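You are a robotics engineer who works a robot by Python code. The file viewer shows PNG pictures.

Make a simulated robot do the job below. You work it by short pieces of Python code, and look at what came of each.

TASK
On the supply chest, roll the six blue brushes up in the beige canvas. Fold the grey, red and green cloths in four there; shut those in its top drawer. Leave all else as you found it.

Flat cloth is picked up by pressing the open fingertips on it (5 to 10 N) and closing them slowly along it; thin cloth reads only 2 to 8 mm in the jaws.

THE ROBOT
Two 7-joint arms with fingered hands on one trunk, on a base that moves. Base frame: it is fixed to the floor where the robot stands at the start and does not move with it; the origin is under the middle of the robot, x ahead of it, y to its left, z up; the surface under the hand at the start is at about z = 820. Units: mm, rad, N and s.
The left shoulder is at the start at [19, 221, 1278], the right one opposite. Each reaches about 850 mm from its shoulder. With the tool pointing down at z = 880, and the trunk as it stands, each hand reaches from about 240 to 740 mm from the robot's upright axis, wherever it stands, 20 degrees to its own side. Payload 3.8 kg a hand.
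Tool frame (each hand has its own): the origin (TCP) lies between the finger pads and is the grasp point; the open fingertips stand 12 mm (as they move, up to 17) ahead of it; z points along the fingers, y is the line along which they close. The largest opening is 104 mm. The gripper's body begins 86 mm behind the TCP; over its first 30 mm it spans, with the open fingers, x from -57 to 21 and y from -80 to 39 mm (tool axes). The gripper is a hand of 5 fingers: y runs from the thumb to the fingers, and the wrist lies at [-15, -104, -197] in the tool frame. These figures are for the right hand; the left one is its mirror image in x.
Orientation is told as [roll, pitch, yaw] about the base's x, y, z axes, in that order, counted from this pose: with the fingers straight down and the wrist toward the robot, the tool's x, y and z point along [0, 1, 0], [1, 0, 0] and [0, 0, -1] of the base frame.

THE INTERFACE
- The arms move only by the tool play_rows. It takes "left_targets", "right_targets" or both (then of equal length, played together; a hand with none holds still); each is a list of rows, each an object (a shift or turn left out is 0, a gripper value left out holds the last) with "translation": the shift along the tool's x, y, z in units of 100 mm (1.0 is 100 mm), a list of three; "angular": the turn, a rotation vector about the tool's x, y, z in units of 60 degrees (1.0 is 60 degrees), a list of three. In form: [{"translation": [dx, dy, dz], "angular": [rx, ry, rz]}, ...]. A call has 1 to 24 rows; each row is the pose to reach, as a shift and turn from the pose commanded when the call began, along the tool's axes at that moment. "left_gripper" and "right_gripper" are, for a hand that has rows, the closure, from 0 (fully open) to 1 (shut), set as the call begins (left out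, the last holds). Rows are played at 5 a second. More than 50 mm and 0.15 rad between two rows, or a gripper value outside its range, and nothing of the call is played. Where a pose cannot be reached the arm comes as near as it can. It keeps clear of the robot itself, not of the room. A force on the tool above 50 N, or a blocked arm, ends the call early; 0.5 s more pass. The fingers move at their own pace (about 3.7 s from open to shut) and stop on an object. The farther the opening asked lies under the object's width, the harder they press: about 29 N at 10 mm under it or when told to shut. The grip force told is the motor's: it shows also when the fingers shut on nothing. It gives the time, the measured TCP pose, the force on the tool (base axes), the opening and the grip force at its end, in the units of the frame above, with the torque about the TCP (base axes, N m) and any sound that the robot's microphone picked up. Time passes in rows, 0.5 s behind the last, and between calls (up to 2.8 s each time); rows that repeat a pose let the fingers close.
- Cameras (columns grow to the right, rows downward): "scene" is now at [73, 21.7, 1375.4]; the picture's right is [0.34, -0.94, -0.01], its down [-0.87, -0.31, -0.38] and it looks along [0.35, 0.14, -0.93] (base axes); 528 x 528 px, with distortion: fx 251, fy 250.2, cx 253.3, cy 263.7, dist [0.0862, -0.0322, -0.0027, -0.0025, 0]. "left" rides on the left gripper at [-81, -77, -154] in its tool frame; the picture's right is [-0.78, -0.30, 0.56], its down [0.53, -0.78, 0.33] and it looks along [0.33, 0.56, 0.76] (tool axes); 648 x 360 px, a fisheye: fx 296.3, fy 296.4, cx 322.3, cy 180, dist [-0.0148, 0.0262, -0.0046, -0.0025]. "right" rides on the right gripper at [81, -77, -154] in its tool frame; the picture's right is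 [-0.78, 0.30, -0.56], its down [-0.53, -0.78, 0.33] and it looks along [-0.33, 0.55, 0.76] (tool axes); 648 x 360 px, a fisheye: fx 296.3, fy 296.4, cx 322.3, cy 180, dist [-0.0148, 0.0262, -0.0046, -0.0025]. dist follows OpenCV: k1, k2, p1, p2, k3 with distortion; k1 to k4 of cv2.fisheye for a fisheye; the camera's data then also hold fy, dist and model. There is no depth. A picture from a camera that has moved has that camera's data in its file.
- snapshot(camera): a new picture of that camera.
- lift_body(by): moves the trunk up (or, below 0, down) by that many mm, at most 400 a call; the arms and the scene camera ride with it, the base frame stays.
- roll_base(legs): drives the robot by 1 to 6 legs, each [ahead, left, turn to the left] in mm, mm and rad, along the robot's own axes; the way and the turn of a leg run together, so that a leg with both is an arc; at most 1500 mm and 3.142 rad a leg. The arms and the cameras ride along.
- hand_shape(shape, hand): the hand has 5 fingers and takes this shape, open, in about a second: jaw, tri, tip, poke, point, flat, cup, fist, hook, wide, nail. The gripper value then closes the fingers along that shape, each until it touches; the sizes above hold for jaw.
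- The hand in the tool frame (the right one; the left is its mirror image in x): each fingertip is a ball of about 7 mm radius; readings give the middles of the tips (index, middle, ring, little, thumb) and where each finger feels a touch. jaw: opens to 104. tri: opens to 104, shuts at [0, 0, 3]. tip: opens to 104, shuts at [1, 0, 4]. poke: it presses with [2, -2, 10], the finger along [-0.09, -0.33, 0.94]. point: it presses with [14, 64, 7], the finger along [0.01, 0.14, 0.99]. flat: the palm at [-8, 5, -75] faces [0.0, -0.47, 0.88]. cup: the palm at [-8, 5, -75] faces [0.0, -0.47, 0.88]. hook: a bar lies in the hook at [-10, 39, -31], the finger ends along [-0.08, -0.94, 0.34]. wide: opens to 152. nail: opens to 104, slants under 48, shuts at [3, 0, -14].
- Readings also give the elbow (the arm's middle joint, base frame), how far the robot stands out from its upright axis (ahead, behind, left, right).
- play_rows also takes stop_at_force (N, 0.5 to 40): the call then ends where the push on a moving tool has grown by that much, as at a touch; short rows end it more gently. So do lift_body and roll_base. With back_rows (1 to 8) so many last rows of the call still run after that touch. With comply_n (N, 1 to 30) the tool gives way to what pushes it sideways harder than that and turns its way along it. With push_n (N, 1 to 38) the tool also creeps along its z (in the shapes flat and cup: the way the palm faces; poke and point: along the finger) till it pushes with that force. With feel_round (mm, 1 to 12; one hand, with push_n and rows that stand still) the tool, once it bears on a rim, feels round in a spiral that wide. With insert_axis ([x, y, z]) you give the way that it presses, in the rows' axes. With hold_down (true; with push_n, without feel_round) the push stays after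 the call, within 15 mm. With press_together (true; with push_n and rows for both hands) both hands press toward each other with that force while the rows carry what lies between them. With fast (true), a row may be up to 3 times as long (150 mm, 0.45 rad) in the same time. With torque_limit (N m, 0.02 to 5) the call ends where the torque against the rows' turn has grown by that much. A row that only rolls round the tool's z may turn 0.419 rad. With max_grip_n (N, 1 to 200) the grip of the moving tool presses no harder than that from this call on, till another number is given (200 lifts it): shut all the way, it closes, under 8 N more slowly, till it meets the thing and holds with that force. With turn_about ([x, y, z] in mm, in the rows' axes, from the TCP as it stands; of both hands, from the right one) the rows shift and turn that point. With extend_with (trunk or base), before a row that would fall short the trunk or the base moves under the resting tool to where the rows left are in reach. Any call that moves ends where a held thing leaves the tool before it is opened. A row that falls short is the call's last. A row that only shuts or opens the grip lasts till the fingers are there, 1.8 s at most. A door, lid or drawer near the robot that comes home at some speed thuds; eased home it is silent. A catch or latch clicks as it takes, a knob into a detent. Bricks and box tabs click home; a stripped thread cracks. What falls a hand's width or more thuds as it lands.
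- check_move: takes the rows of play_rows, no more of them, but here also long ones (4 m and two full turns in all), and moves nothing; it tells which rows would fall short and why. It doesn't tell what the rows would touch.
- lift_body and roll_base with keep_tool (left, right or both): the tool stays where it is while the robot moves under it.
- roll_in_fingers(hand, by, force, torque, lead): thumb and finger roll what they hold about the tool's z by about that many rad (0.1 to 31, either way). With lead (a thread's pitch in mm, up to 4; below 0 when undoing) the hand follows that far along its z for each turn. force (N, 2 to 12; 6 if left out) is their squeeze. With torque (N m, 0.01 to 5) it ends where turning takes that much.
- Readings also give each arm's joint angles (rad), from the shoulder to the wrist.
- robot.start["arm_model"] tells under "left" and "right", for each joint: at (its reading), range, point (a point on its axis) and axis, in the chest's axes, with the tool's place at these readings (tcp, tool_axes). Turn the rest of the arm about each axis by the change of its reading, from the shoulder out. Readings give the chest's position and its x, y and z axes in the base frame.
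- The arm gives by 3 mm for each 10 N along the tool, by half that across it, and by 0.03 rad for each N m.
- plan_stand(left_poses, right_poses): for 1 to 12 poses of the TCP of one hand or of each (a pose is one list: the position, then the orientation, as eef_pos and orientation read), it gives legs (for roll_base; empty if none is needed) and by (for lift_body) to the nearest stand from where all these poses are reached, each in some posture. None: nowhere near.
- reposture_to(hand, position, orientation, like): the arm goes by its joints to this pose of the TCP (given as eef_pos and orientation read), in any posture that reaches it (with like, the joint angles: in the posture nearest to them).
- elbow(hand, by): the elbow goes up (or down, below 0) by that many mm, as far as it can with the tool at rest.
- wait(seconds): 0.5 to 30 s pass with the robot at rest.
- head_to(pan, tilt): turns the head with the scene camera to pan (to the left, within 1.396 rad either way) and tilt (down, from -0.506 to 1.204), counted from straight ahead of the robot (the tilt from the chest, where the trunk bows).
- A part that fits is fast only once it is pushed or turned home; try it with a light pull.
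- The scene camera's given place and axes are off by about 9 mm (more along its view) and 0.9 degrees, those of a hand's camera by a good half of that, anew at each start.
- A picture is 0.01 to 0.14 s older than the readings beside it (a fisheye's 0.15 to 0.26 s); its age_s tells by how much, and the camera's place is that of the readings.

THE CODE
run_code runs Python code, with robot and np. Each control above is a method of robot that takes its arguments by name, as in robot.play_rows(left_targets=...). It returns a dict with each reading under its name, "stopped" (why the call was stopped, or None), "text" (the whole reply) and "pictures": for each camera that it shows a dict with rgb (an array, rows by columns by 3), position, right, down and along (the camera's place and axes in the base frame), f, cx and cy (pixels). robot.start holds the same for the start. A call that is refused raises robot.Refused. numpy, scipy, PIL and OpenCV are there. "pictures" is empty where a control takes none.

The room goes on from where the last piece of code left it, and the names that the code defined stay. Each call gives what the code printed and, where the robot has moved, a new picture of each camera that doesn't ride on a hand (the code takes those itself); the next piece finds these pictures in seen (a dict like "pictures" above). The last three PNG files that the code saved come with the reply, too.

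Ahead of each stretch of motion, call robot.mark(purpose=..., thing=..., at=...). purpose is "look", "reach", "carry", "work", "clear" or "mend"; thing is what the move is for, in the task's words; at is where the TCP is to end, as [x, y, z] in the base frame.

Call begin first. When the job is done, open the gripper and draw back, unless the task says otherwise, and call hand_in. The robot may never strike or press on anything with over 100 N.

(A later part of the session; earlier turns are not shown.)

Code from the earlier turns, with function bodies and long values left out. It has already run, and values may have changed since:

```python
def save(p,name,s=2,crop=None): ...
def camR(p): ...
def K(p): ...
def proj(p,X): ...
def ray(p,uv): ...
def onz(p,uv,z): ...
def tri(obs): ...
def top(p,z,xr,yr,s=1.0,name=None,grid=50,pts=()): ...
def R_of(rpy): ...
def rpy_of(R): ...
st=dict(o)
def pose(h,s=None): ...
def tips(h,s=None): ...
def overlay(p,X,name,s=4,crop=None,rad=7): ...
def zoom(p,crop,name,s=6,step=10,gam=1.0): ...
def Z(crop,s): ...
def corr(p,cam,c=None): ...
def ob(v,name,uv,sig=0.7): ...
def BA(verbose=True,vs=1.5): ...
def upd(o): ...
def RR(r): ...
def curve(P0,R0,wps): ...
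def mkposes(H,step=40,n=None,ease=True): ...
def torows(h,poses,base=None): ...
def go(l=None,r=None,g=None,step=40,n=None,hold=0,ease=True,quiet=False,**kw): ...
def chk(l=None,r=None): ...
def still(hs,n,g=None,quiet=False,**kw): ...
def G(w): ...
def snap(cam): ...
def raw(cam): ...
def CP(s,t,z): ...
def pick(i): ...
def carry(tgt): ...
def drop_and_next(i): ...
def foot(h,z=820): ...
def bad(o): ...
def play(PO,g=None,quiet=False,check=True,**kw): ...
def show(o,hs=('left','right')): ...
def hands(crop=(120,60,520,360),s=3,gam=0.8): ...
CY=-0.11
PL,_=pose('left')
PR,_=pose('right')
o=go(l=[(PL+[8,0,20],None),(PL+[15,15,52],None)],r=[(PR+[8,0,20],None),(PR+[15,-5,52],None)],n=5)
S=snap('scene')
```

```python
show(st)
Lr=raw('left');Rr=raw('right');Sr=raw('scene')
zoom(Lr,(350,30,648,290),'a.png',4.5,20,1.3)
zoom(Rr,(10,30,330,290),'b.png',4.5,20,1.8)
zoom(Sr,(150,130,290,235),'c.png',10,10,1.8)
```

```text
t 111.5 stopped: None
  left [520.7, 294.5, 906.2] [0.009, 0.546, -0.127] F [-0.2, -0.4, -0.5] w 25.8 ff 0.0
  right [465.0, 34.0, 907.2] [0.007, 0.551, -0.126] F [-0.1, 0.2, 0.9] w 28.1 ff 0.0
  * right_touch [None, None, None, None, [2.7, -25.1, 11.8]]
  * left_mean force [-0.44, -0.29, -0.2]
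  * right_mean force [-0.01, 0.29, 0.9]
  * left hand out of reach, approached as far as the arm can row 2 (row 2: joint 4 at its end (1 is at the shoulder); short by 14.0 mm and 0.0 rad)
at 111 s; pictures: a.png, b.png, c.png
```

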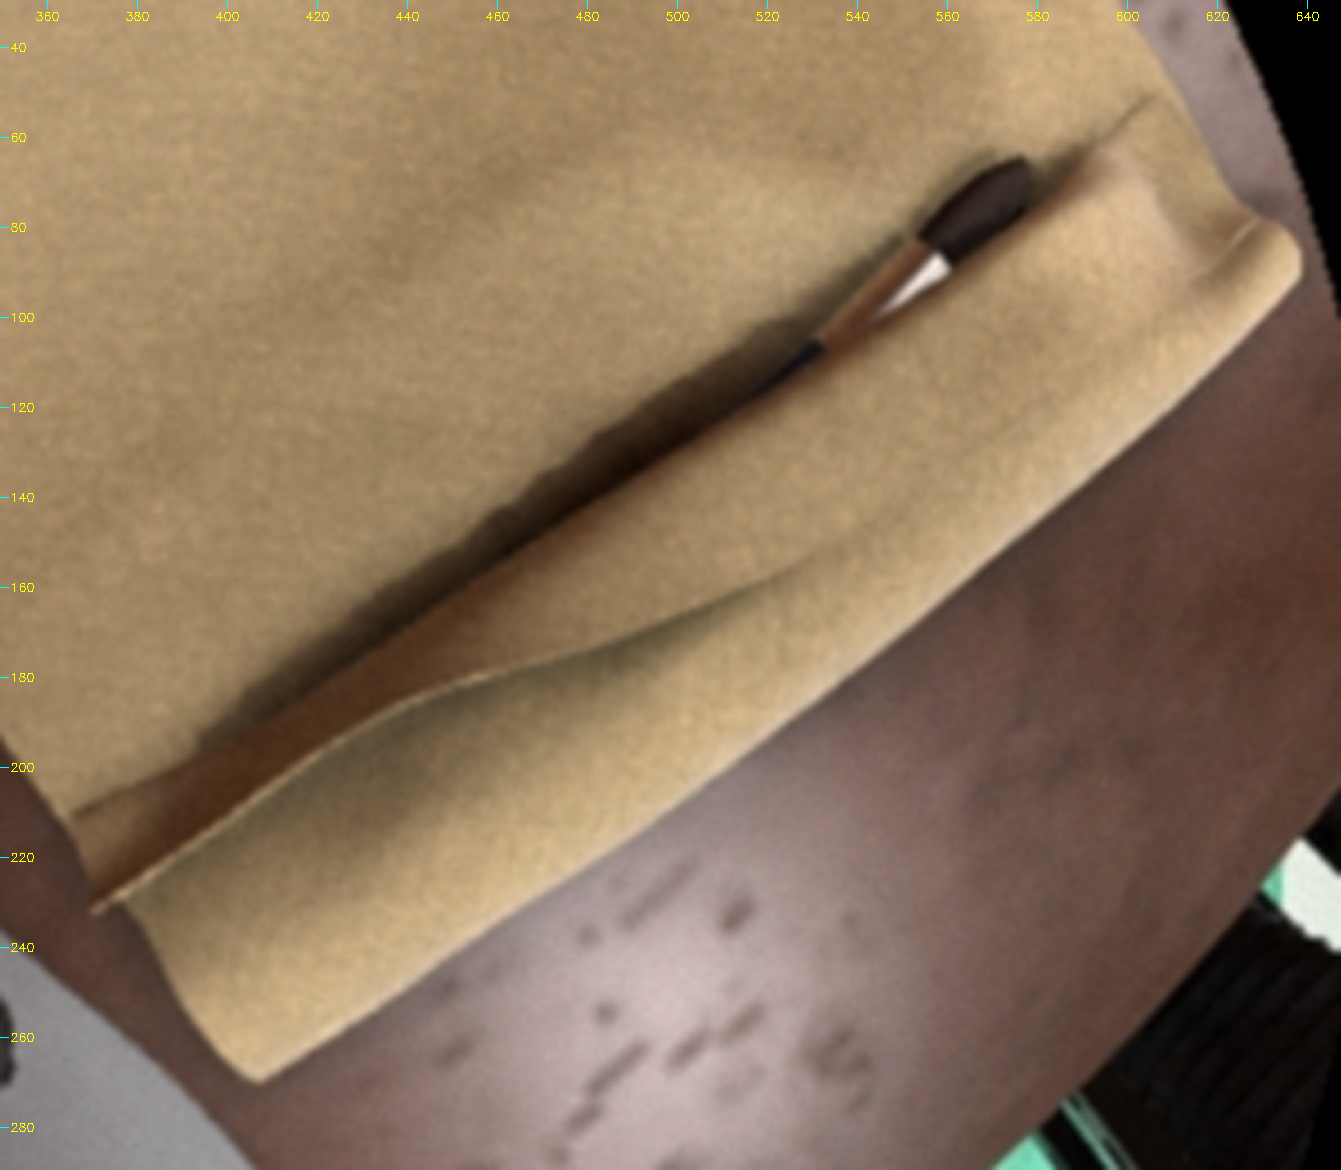

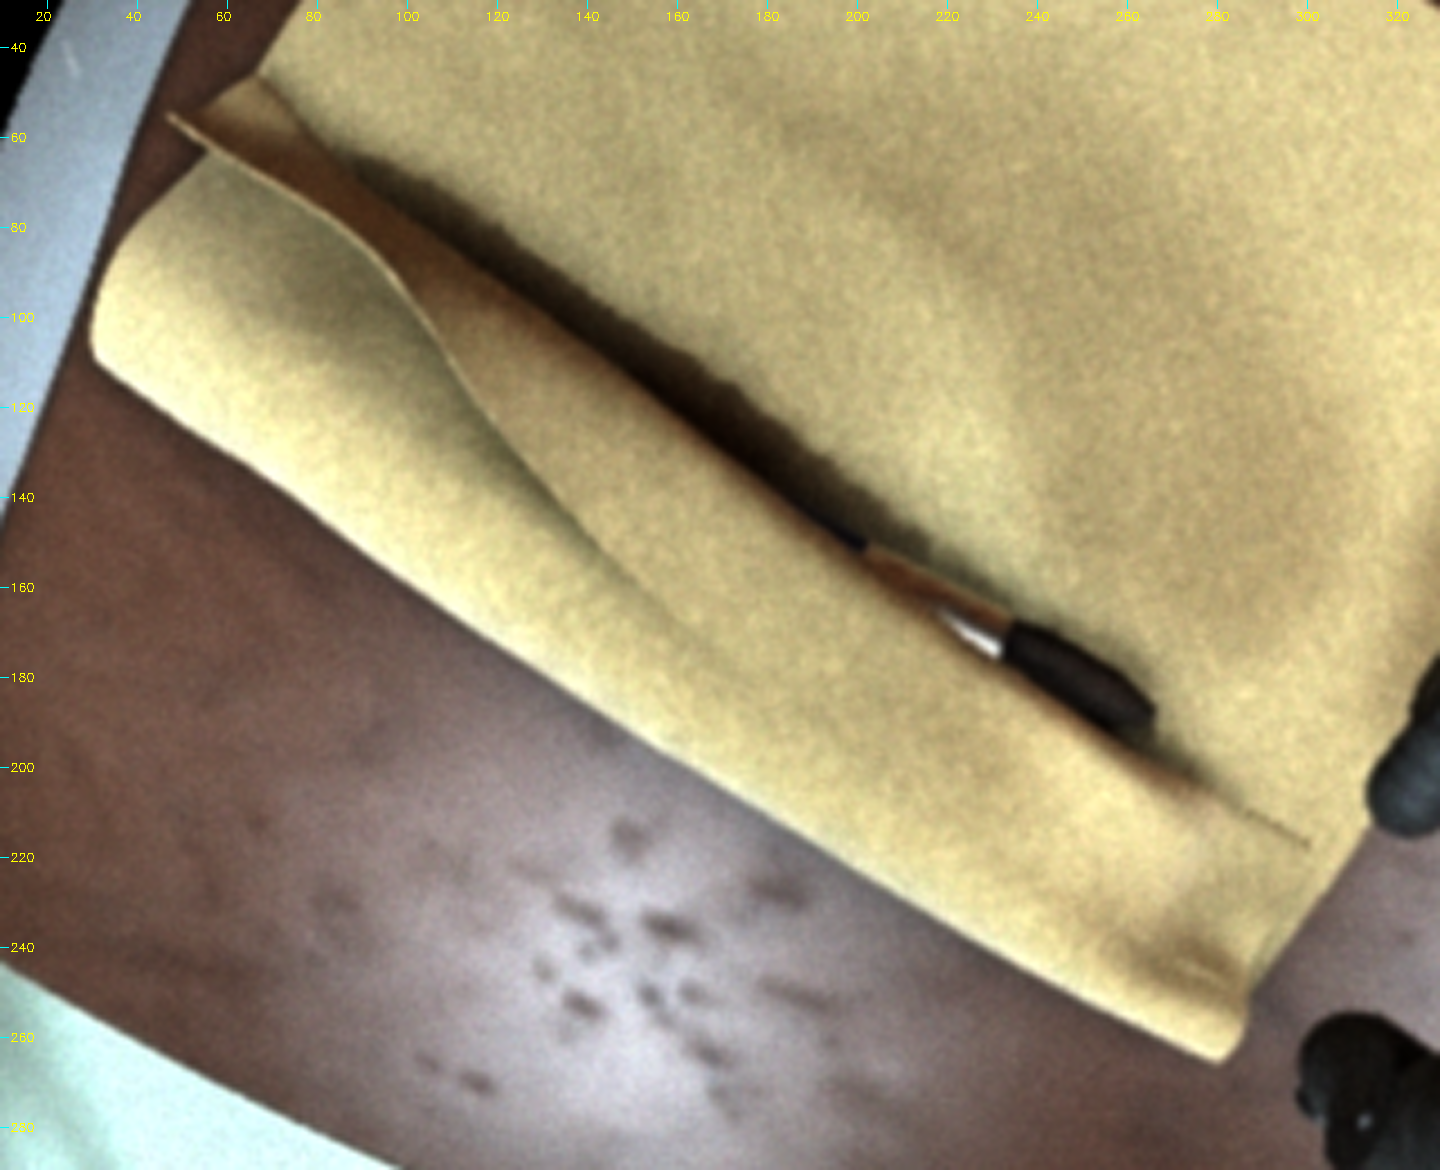

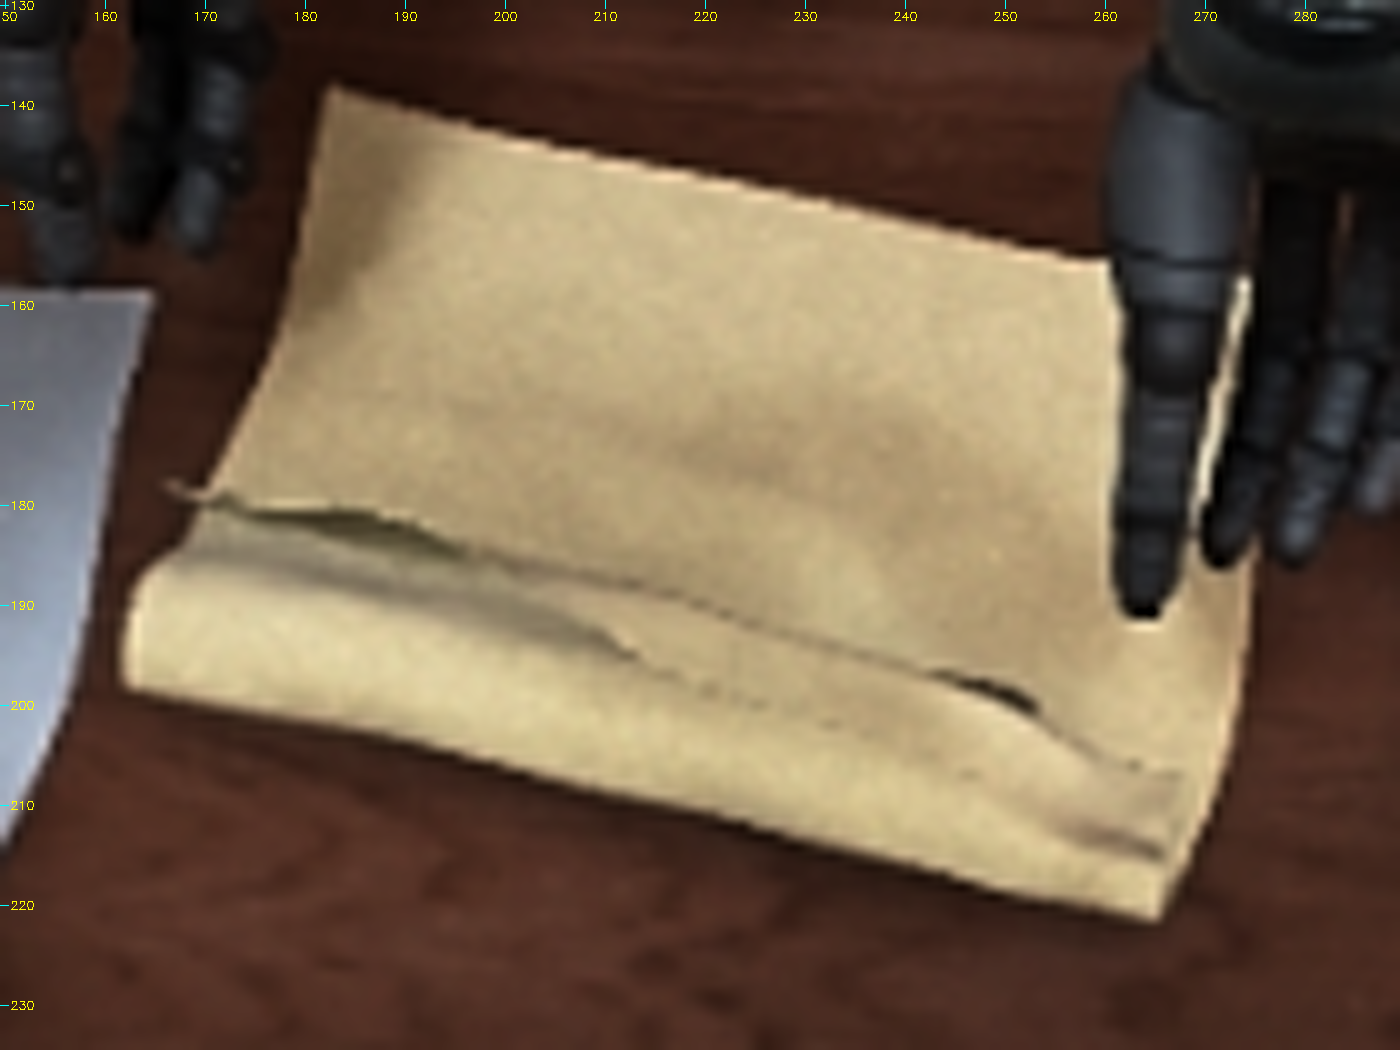

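```python
def upd(o):
    if 'left_eef_pos' in o:
        st.clear(); st.update({k:v for k,v in o.items() if k!='pictures'})
    return o
Lc=corr(Lr,'left');Rc=corr(Rr,'right');Sc=corr(Sr,'scene')
a=Z((350,30),4.5);b=Z((10,30),4.5);c=Z((150,130),10)
print('hem corner',tri([(Lc,a(92,912)),(Rc,b(167,116)),(Sc,c(165,485))]))
print('ridge L',tri([(Lc,a(72,818)),(Rc,b(260,75))]))
print('brush tip',tri([(Lc,a(1028,162)),(Rc,b(1155,715))]))
print('ferrule',tri([(Lc,a(820,347)),(Rc,b(868,550))]))
print('ridge R',tri([(Lc,a(1152,97)),(Rc,b(1310,847)),(Sc,c(1180,775))]))
def curve_tri(p1,u1,p2,u2):
    # match points of curve 1 against polyline 2 by least ray distance
    u2=np.array(u2,float); t=np.linspace(0,len(u2)-1,200); U=np.c_[np.interp(t,range(len(u2)),u2[:,0]),np.interp(t,range(len(u2)),u2[:,1])]
    out=[]
    for u in u1:
        r=[tri([(p1,u),(p2,w)]) for w in U]; k=int(np.argmin([x[1][0] for x in r])); out.append(np.r_[r[k][0],r[k][1][0]])
    return np.array(out)
eL=[a(*u) for u in [(92,912),(200,845),(300,770),(400,705),(500,668),(600,643),(700,607),(800,570),(900,530)]]
eR=[b(*u) for u in [(167,116),(250,172),(330,218),(390,265),(435,325),(480,405),(540,485),(610,560),(690,640)]]
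eS=[c(*u) for u in [(165,485),(240,510),(350,510),(420,525),(470,555),(540,595),(640,660),(720,690),(840,725),(970,775),(1060,820),(1165,855)]]
print(curve_tri(Lc,eL,Sc,eS)); print(curve_tri(Rc,eR,Sc,eS))
rL=[a(*u) for u in [(300,690),(450,595),(600,495),(750,400),(900,305),(1050,200)]]
rS=[c(*u) for u in [(200,495),(500,565),(660,590),(800,640),(930,675),(1040,715),(1110,762),(1180,775)]]
print('ridge'); print(curve_tri(Lc,rL,Sc,rS))
print('rear', onz(Sc,[c(125,688),c(400,740),c(700,812),c(950,877),c(1158,918)],826))
print('rear R', onz(Rc,[b(95,358),b(400,582),b(700,778),b(1000,948),b(1220,1062)],830))
```

```text
hem corner (array([490.76 , 296.669, 839.442]), [2.6404321326246847, 2.806740494738145, 1.609941525836723])
ridge L (array([505.518, 299.556, 809.571]), [1.2937053758497454, 1.293705375849838])
brush tip (array([474.611,  64.818, 834.761]), [3.058118318110201, 3.058118318110064])
ferrule (array([478.207, 124.899, 829.716]), [2.5964126684353865, 2.5964126684354194])
ridge R (array([462.065,  23.008, 824.55 ]), [4.477405904108128, 2.3699047252856222, 2.2372453214866024])
[[492.639 297.577 838.479   1.487]
 [489.436 274.634 837.439   0.269]
 [489.243 250.666 842.861   0.091]
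 [487.034 229.493 845.464   0.025]
 [480.394 211.944 845.11    0.05 ]
 [472.316 195.288 845.952   0.194]
 [464.505 176.912 843.543   0.157]
 [456.703 157.981 842.853   0.018]
 [450.055 138.673 845.842   0.111]]
[[488.082 291.931 843.944   0.091]
 [486.04  267.142 843.009   0.078]
 [485.456 242.23  848.77    0.035]
 [483.097 225.391 850.318   0.   ]
 [477.64  211.97  849.728   0.174]
 [469.499 196.566 851.815   0.254]
 [462.298 180.756 851.097   0.081]
 [456.036 164.631 847.369   0.19 ]
 [450.191 145.958 848.194   0.128]]
ridge
[[498.048 244.174 823.901   0.481]
 [493.431 210.107 825.634   0.14 ]
 [489.252 176.754 830.754   0.126]
 [483.13  142.746 831.491   0.058]
 [476.058 106.433 832.358   0.092]
 [468.363  62.481 829.997   0.082]]
rear [[438.067 295.126 826.   ]
 [435.185 223.153 826.   ]
 [427.255 143.619 826.   ]
 [418.998  77.627 826.   ]
 [415.796  23.952 826.   ]]
rear R [[440.056 294.212 830.   ]
 [431.846 206.642 830.   ]
 [424.807 137.295 830.   ]
 [418.67   72.929 830.   ]
 [413.415  23.452 830.   ]]
at 111 s; pictures: none, as the robot has not moved
```

```python
def tcp_for(pt,tool_pt,rpy): return np.array(pt,float)-R_of(rpy)@np.array(tool_pt,float)
robot.mark(purpose='reach',thing='beige canvas',at=[530,245,880])
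o=upd(robot.hand_shape(shape='jaw',hand='left')); print(o['left_fingertips'])
TH=np.array(o['left_fingertips'][4]); q=[0,-0.3,-0.11]
o=go(l=[(tcp_for([468,258,885],TH,[0,0,-0.11]),[0,0,-0.11]),(tcp_for([471,250,862],TH,q),q)],
     r=[([450,-50,915],[0,0.2,0.3]),([440,-135,905],[0,0,0.8])],g={'left':0.0,'right':G(40)},n=10)
print(tips('left'))
hands((0,0,648,360),2.3)
```

```text
[[-5.4, 58.3, 3.2], [10.5, 57.1, 4.5], [27.4, 52.7, 1.7], [43.7, 49.3, -15.1], [0.3, -59.8, 2.2]]
t 115.1 stopped: None
  left [527.2, 244.1, 882.9] [-0.004, -0.296, -0.11] F [0.2, 0.1, -0.2] w 95.3 ff 0.0
  right [439.4, -135.0, 905.8] [0.0, -0.002, 0.797] F [0.0, -0.1, -0.4] w 41.2 ff 0.1
[[583.648 232.523 897.702]
 [586.492 248.404 897.233]
 [587.901 265.464 900.154]
 [580.68  282.033 917.313]
 [470.647 250.443 864.5  ]]
at 116 s; pictures: scene, a.png, b.png
```

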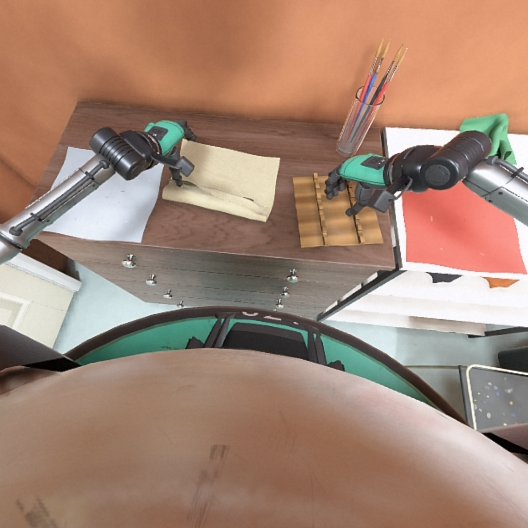

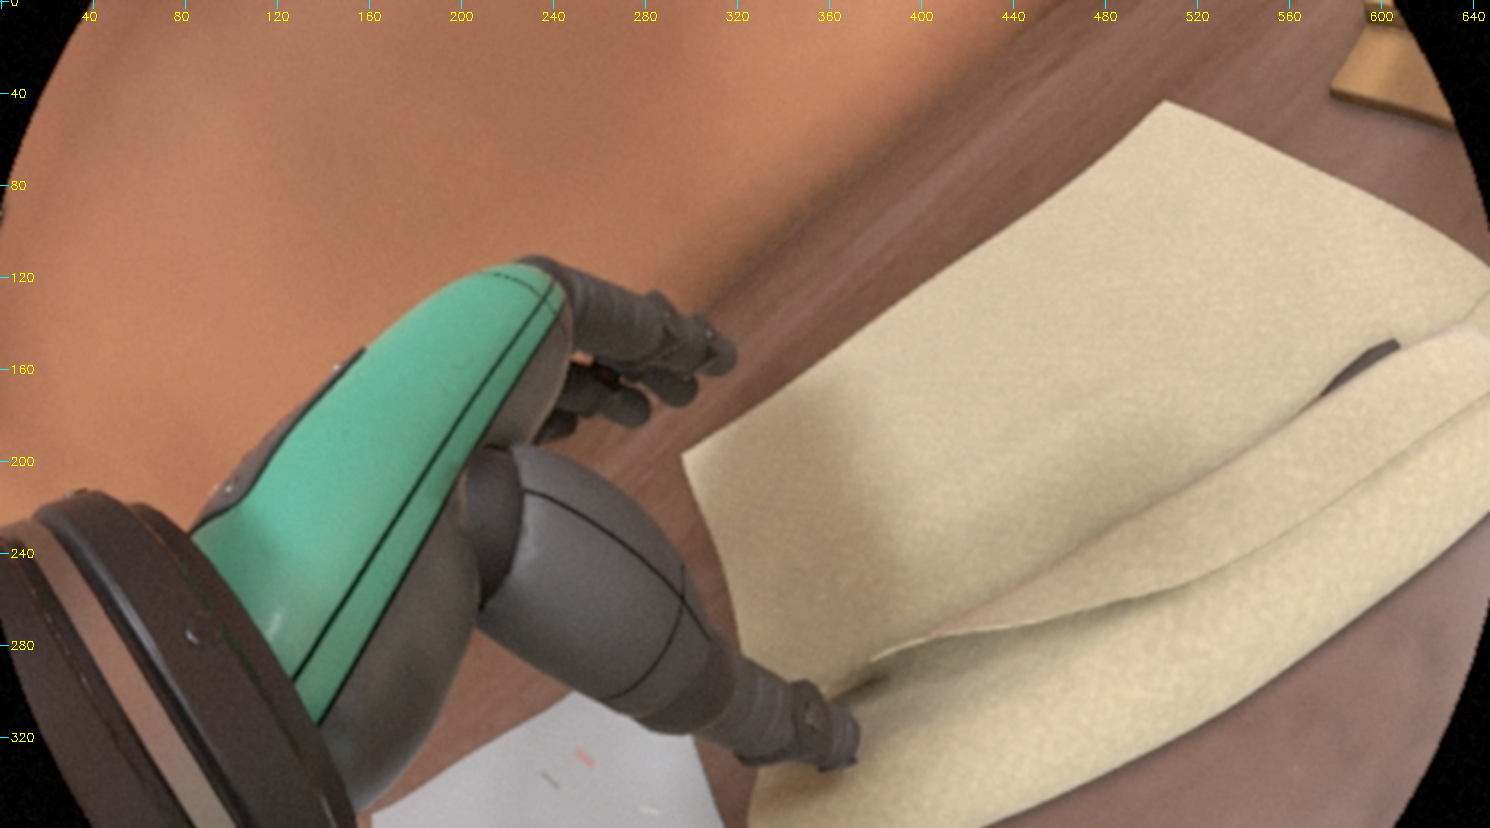

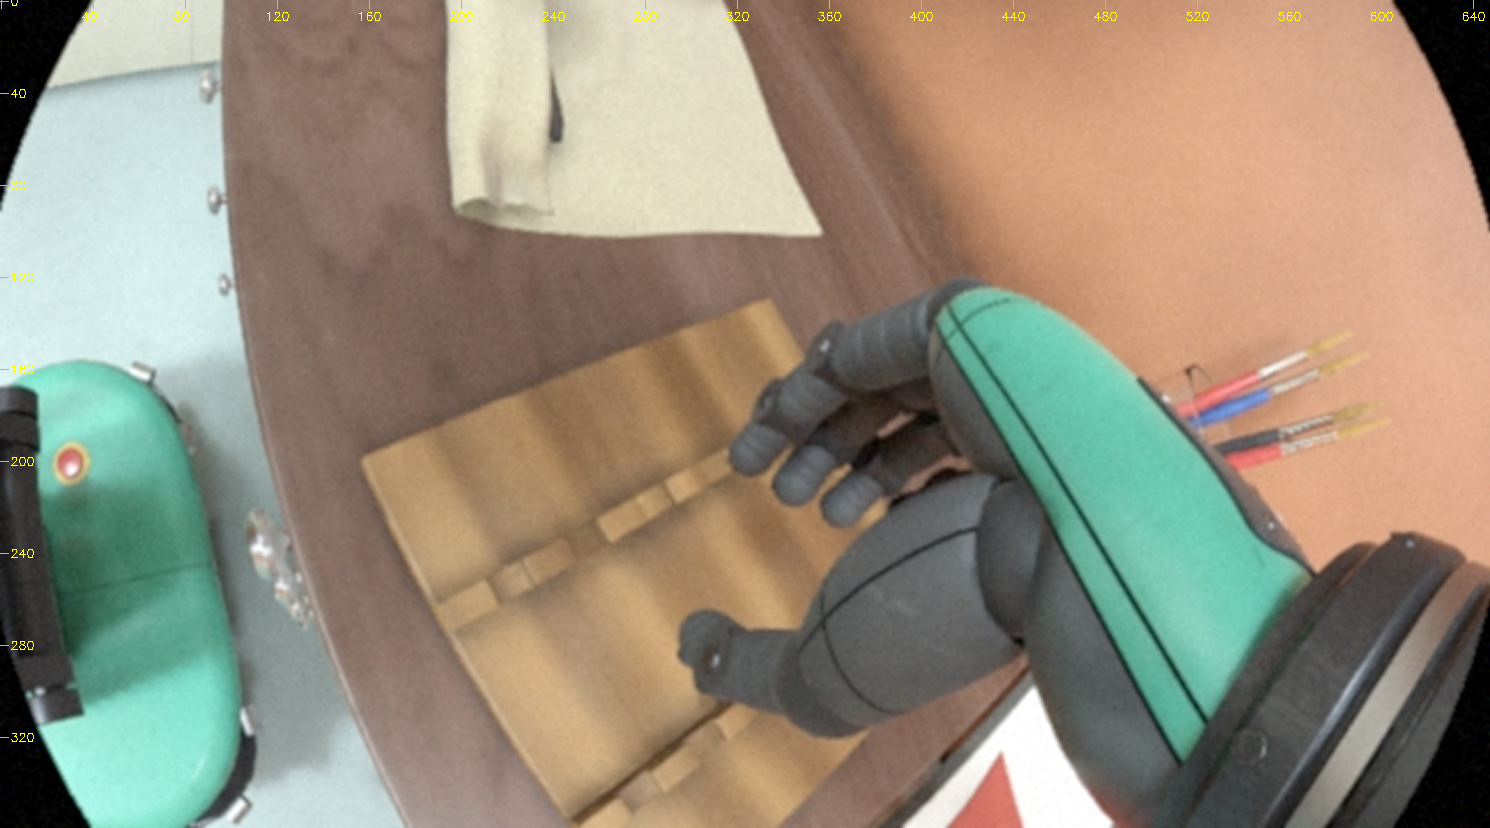

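```python
Lr=raw('left');Sr=raw('scene');Lc=corr(Lr,'left');Sc=corr(Sr,'scene')
zoom(Lr,(300,130,648,360),'a.png',4,20,1.5)
zoom(Sr,(150,130,290,235),'c.png',10,10,1.8)
top(Sc,835,(380,680),(-20,340),4,'b.png',grid=25)
```

```text
at 118 s; pictures: a.png, c.png, b.png
```

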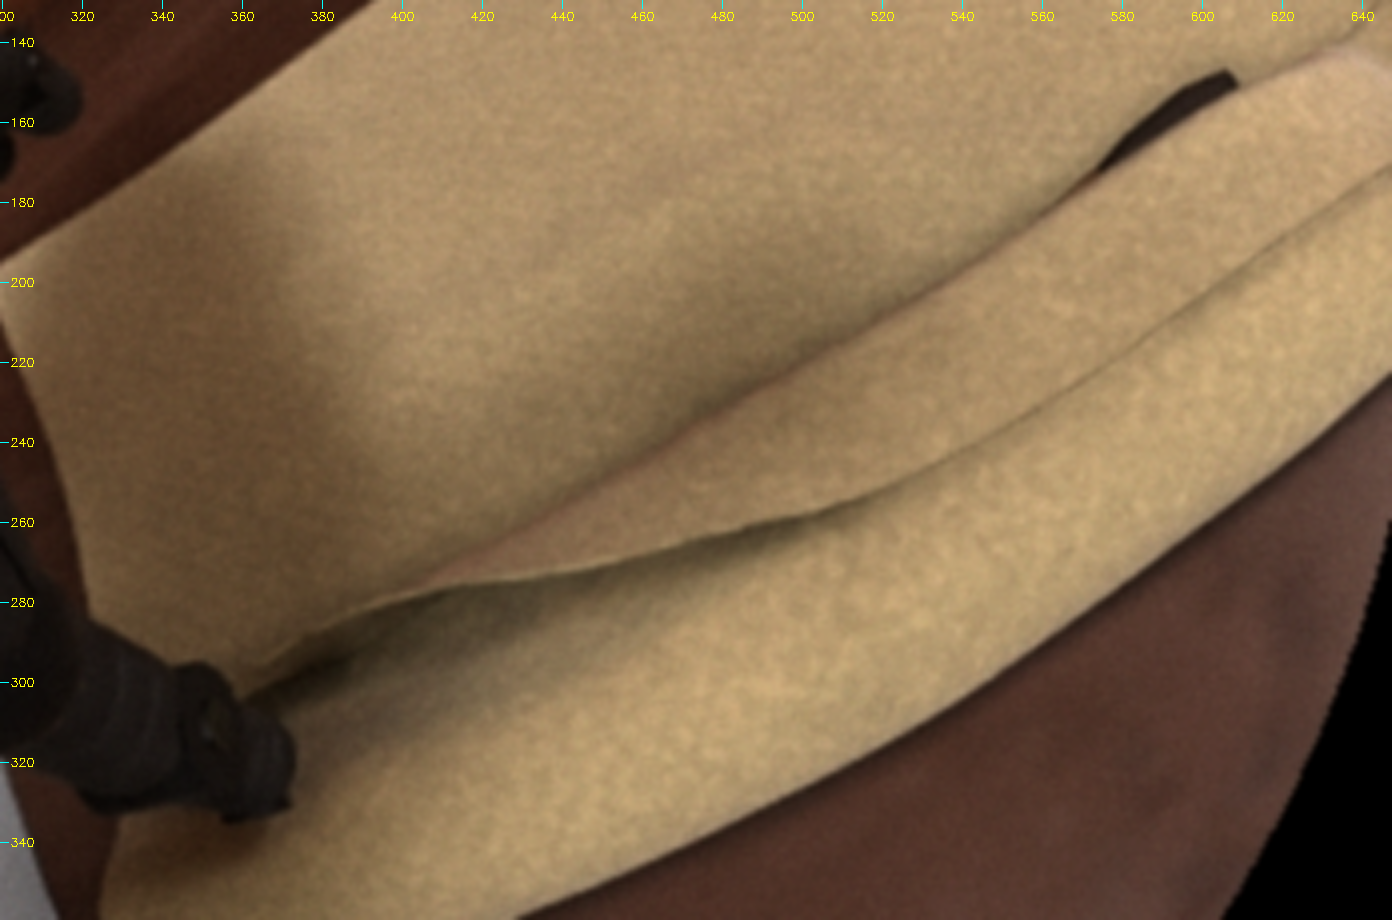

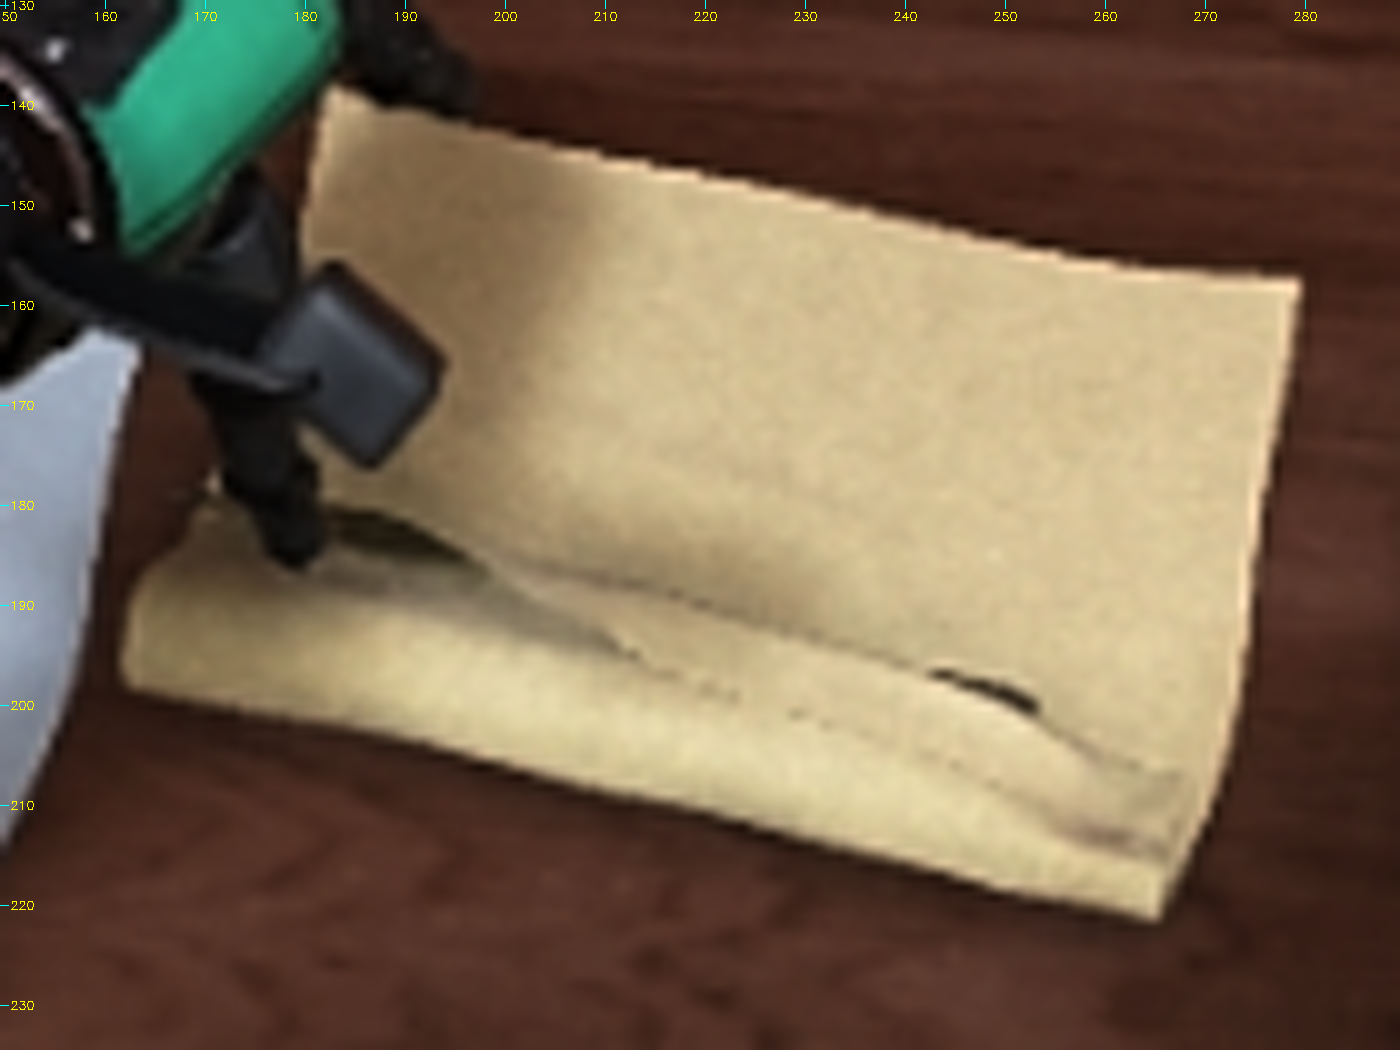

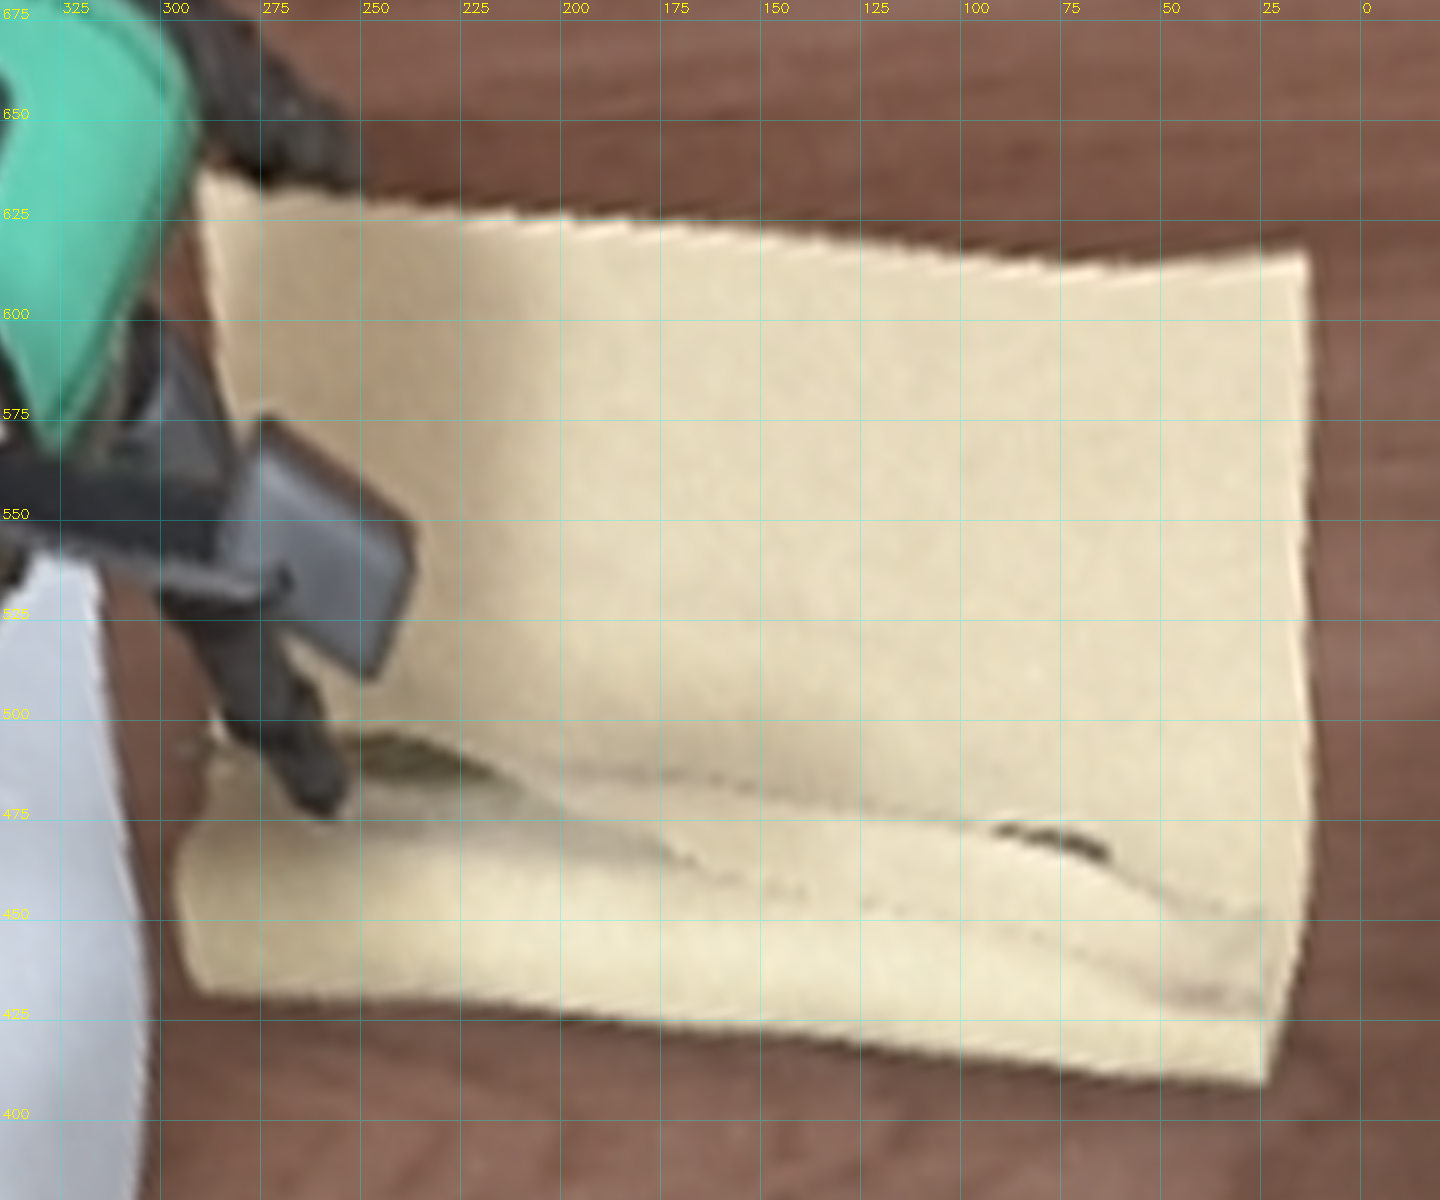

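```python
q=[0,-0.3,-0.11]
def tp(*pts): return [(tcp_for(p_,TH,q),q) for p_ in pts]
robot.mark(purpose='work',thing='beige canvas',at=tcp_for([503,140,836],TH,q).tolist())
o=go(l=tp([478,250,848],[493,247,839],[513,236,834],[511,195,834.5],[503,140,835.5]),n=15,ease=False)
Lr=raw('left');Sr=raw('scene');Sc=corr(Sr,'scene')
zoom(Lr,(200,100,648,360),'a.png',3.3,20,1.5)
zoom(raw('right'),(140,0,400,140),'c.png',5,20,1.8)
top(Sc,835,(380,680),(-20,340),4,'b.png',grid=25)
```

```text
t 121.6 stopped: None
  left [559.3, 132.4, 855.8] [-0.002, -0.3, -0.106] F [0.2, 0.2, 0.0] w 95.3 ff 0.1
at 122 s; pictures: scene, a.png, c.png, b.png
```

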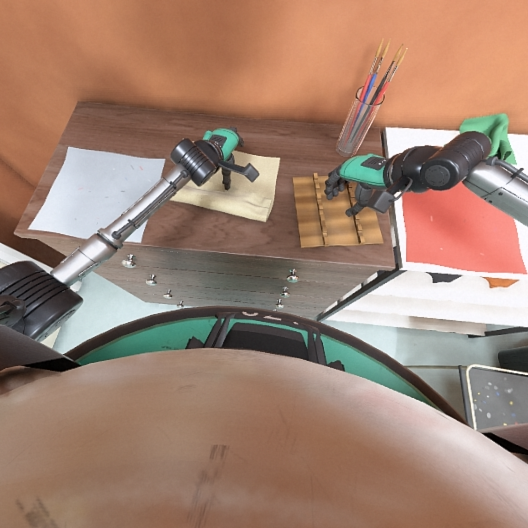

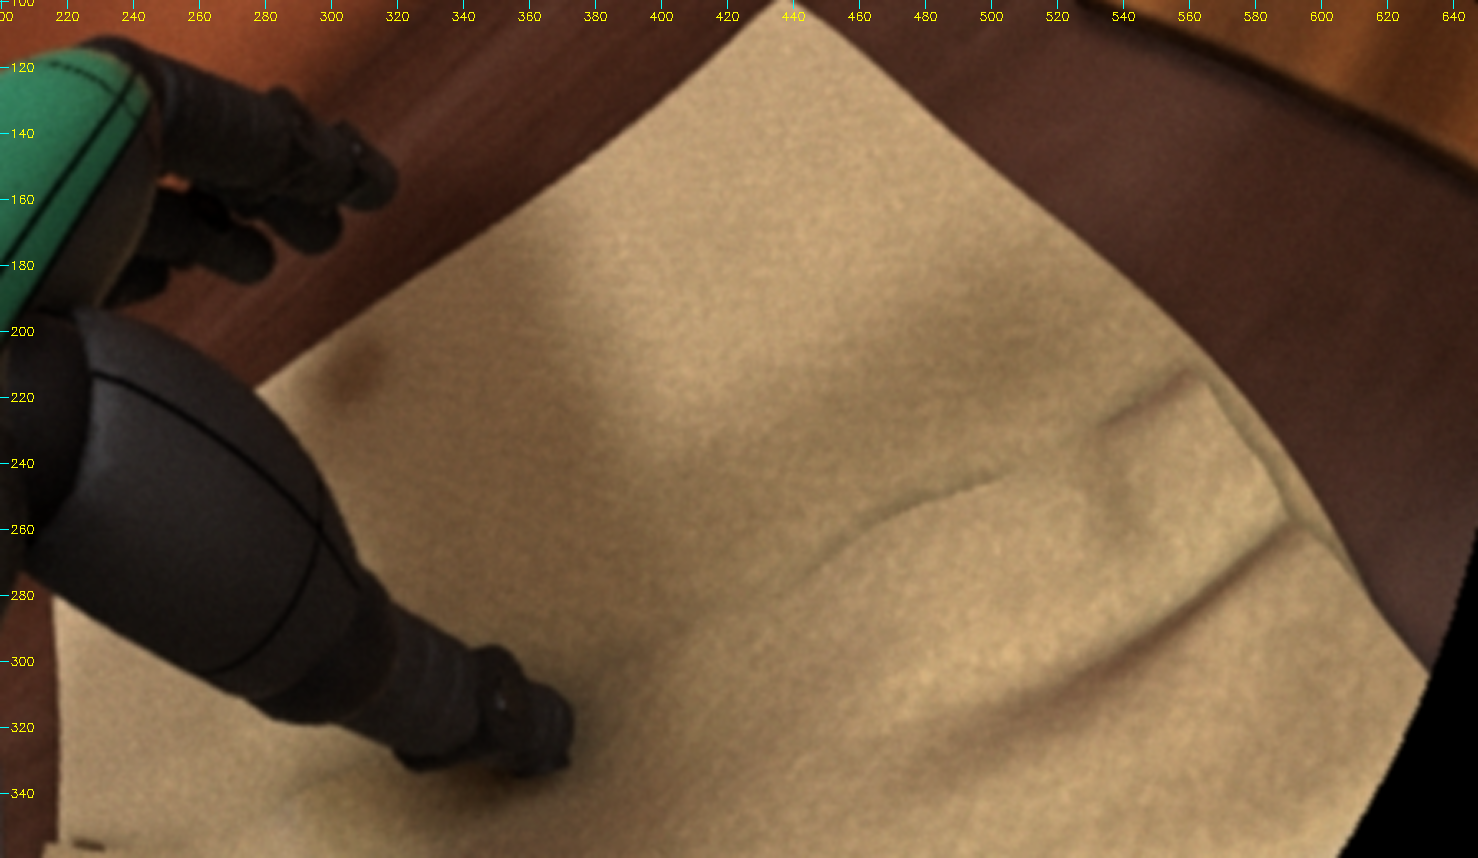

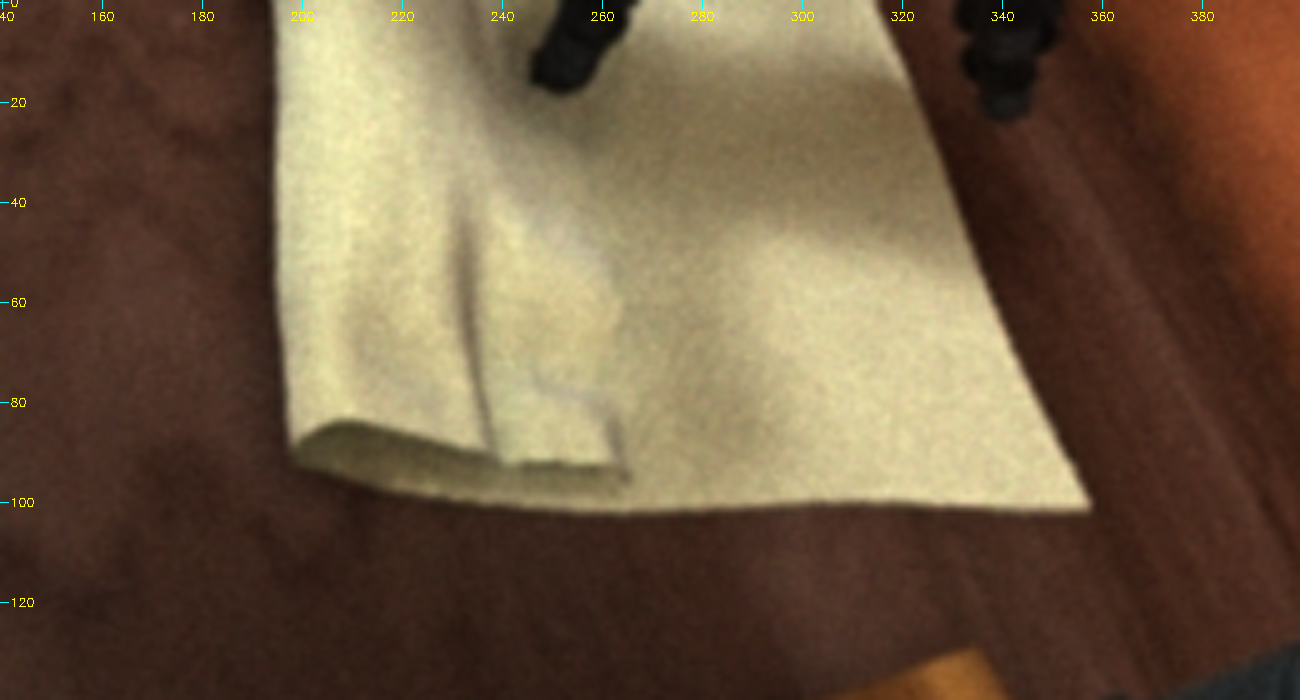

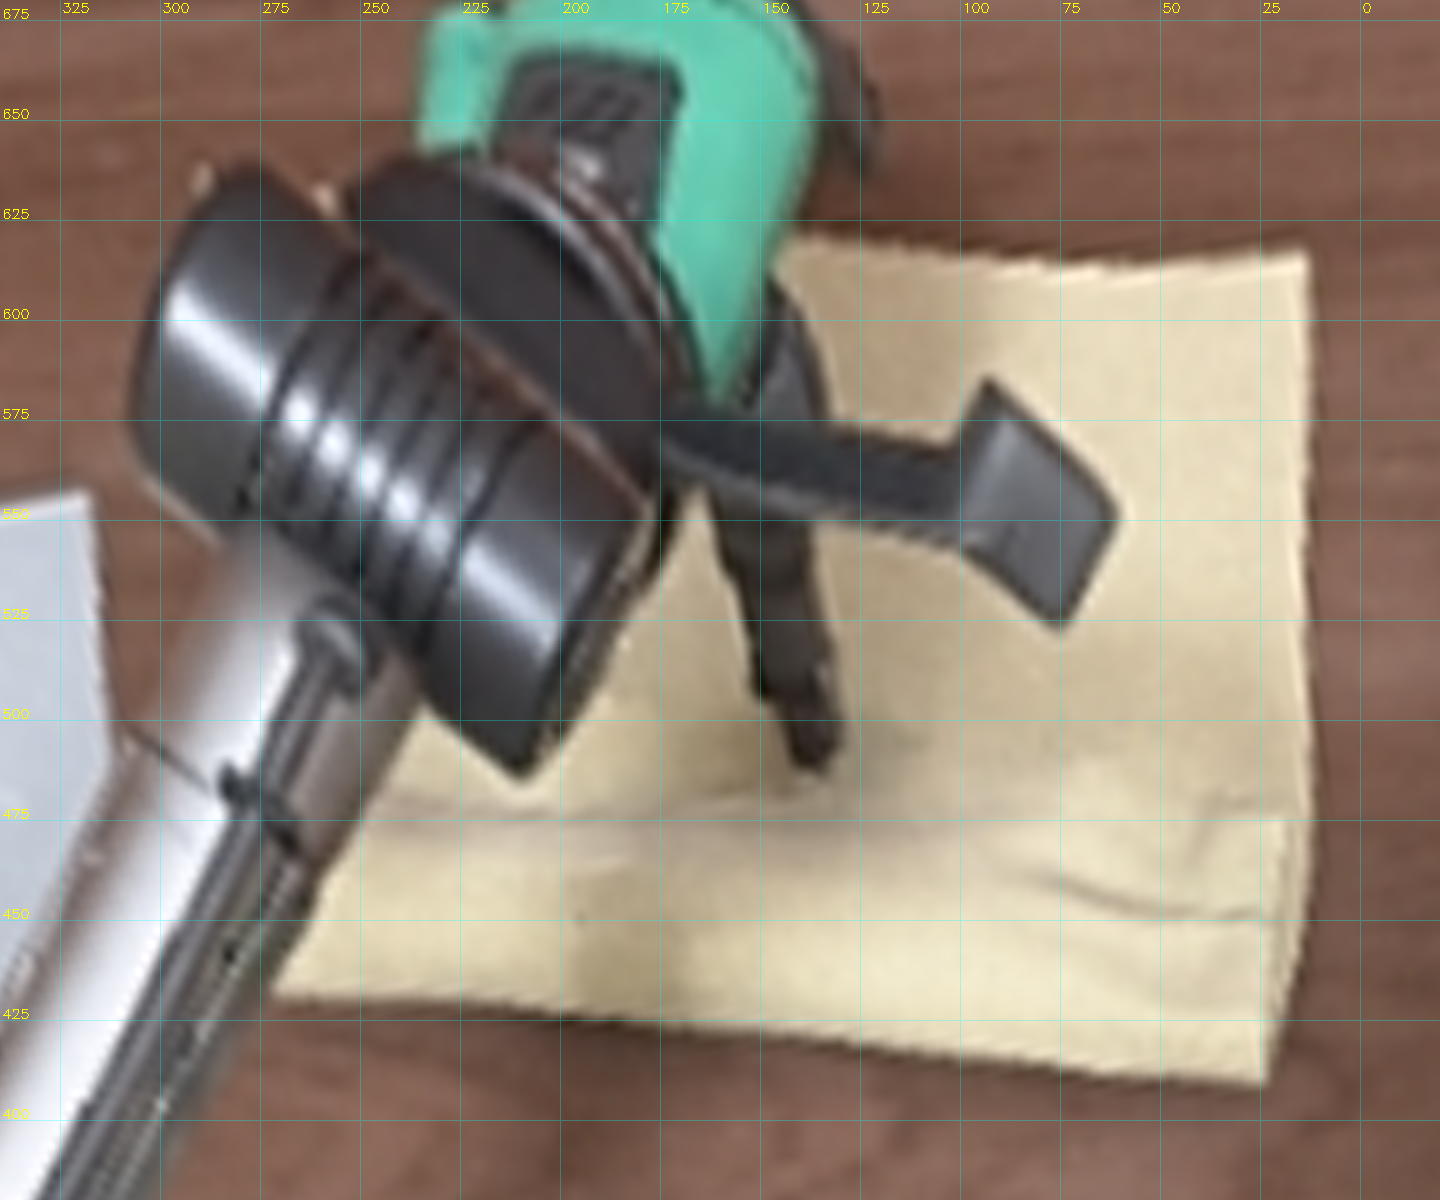

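```python
robot.mark(purpose='reach',thing='beige canvas',at=[460,155,836])
P,R=pose('left'); YW=-0.08
o=go(l=[(P+[-8,2,22],None),([500,152,880],[0,-0.1,YW]),([461,155,868],[0,0,YW]),([460,155,850],None)],g=G(72),n=10,max_grip_n=4)
print(tips('left'))
Lr=raw('left'); overlay(corr(Lr,'left'),np.r_[tips('left'),foot('left',823)],'a.png',3.3,(200,100,648,360),rad=2)
zoom(raw('right'),(140,0,400,140),'c.png',5,20,1.8)
```

```text
t 125.1 stopped: None
  left [460.2, 155.9, 849.3] [0.0, -0.005, -0.079] F [0.1, 0.1, -0.5] w 71.7 ff 0.0
[[503.002 146.392 845.617]
 [504.051 163.463 845.916]
 [506.316 180.838 848.52 ]
 [509.379 195.041 862.03 ]
 [416.417 158.864 845.181]]
at 125 s; pictures: scene, a.png, c.png
```

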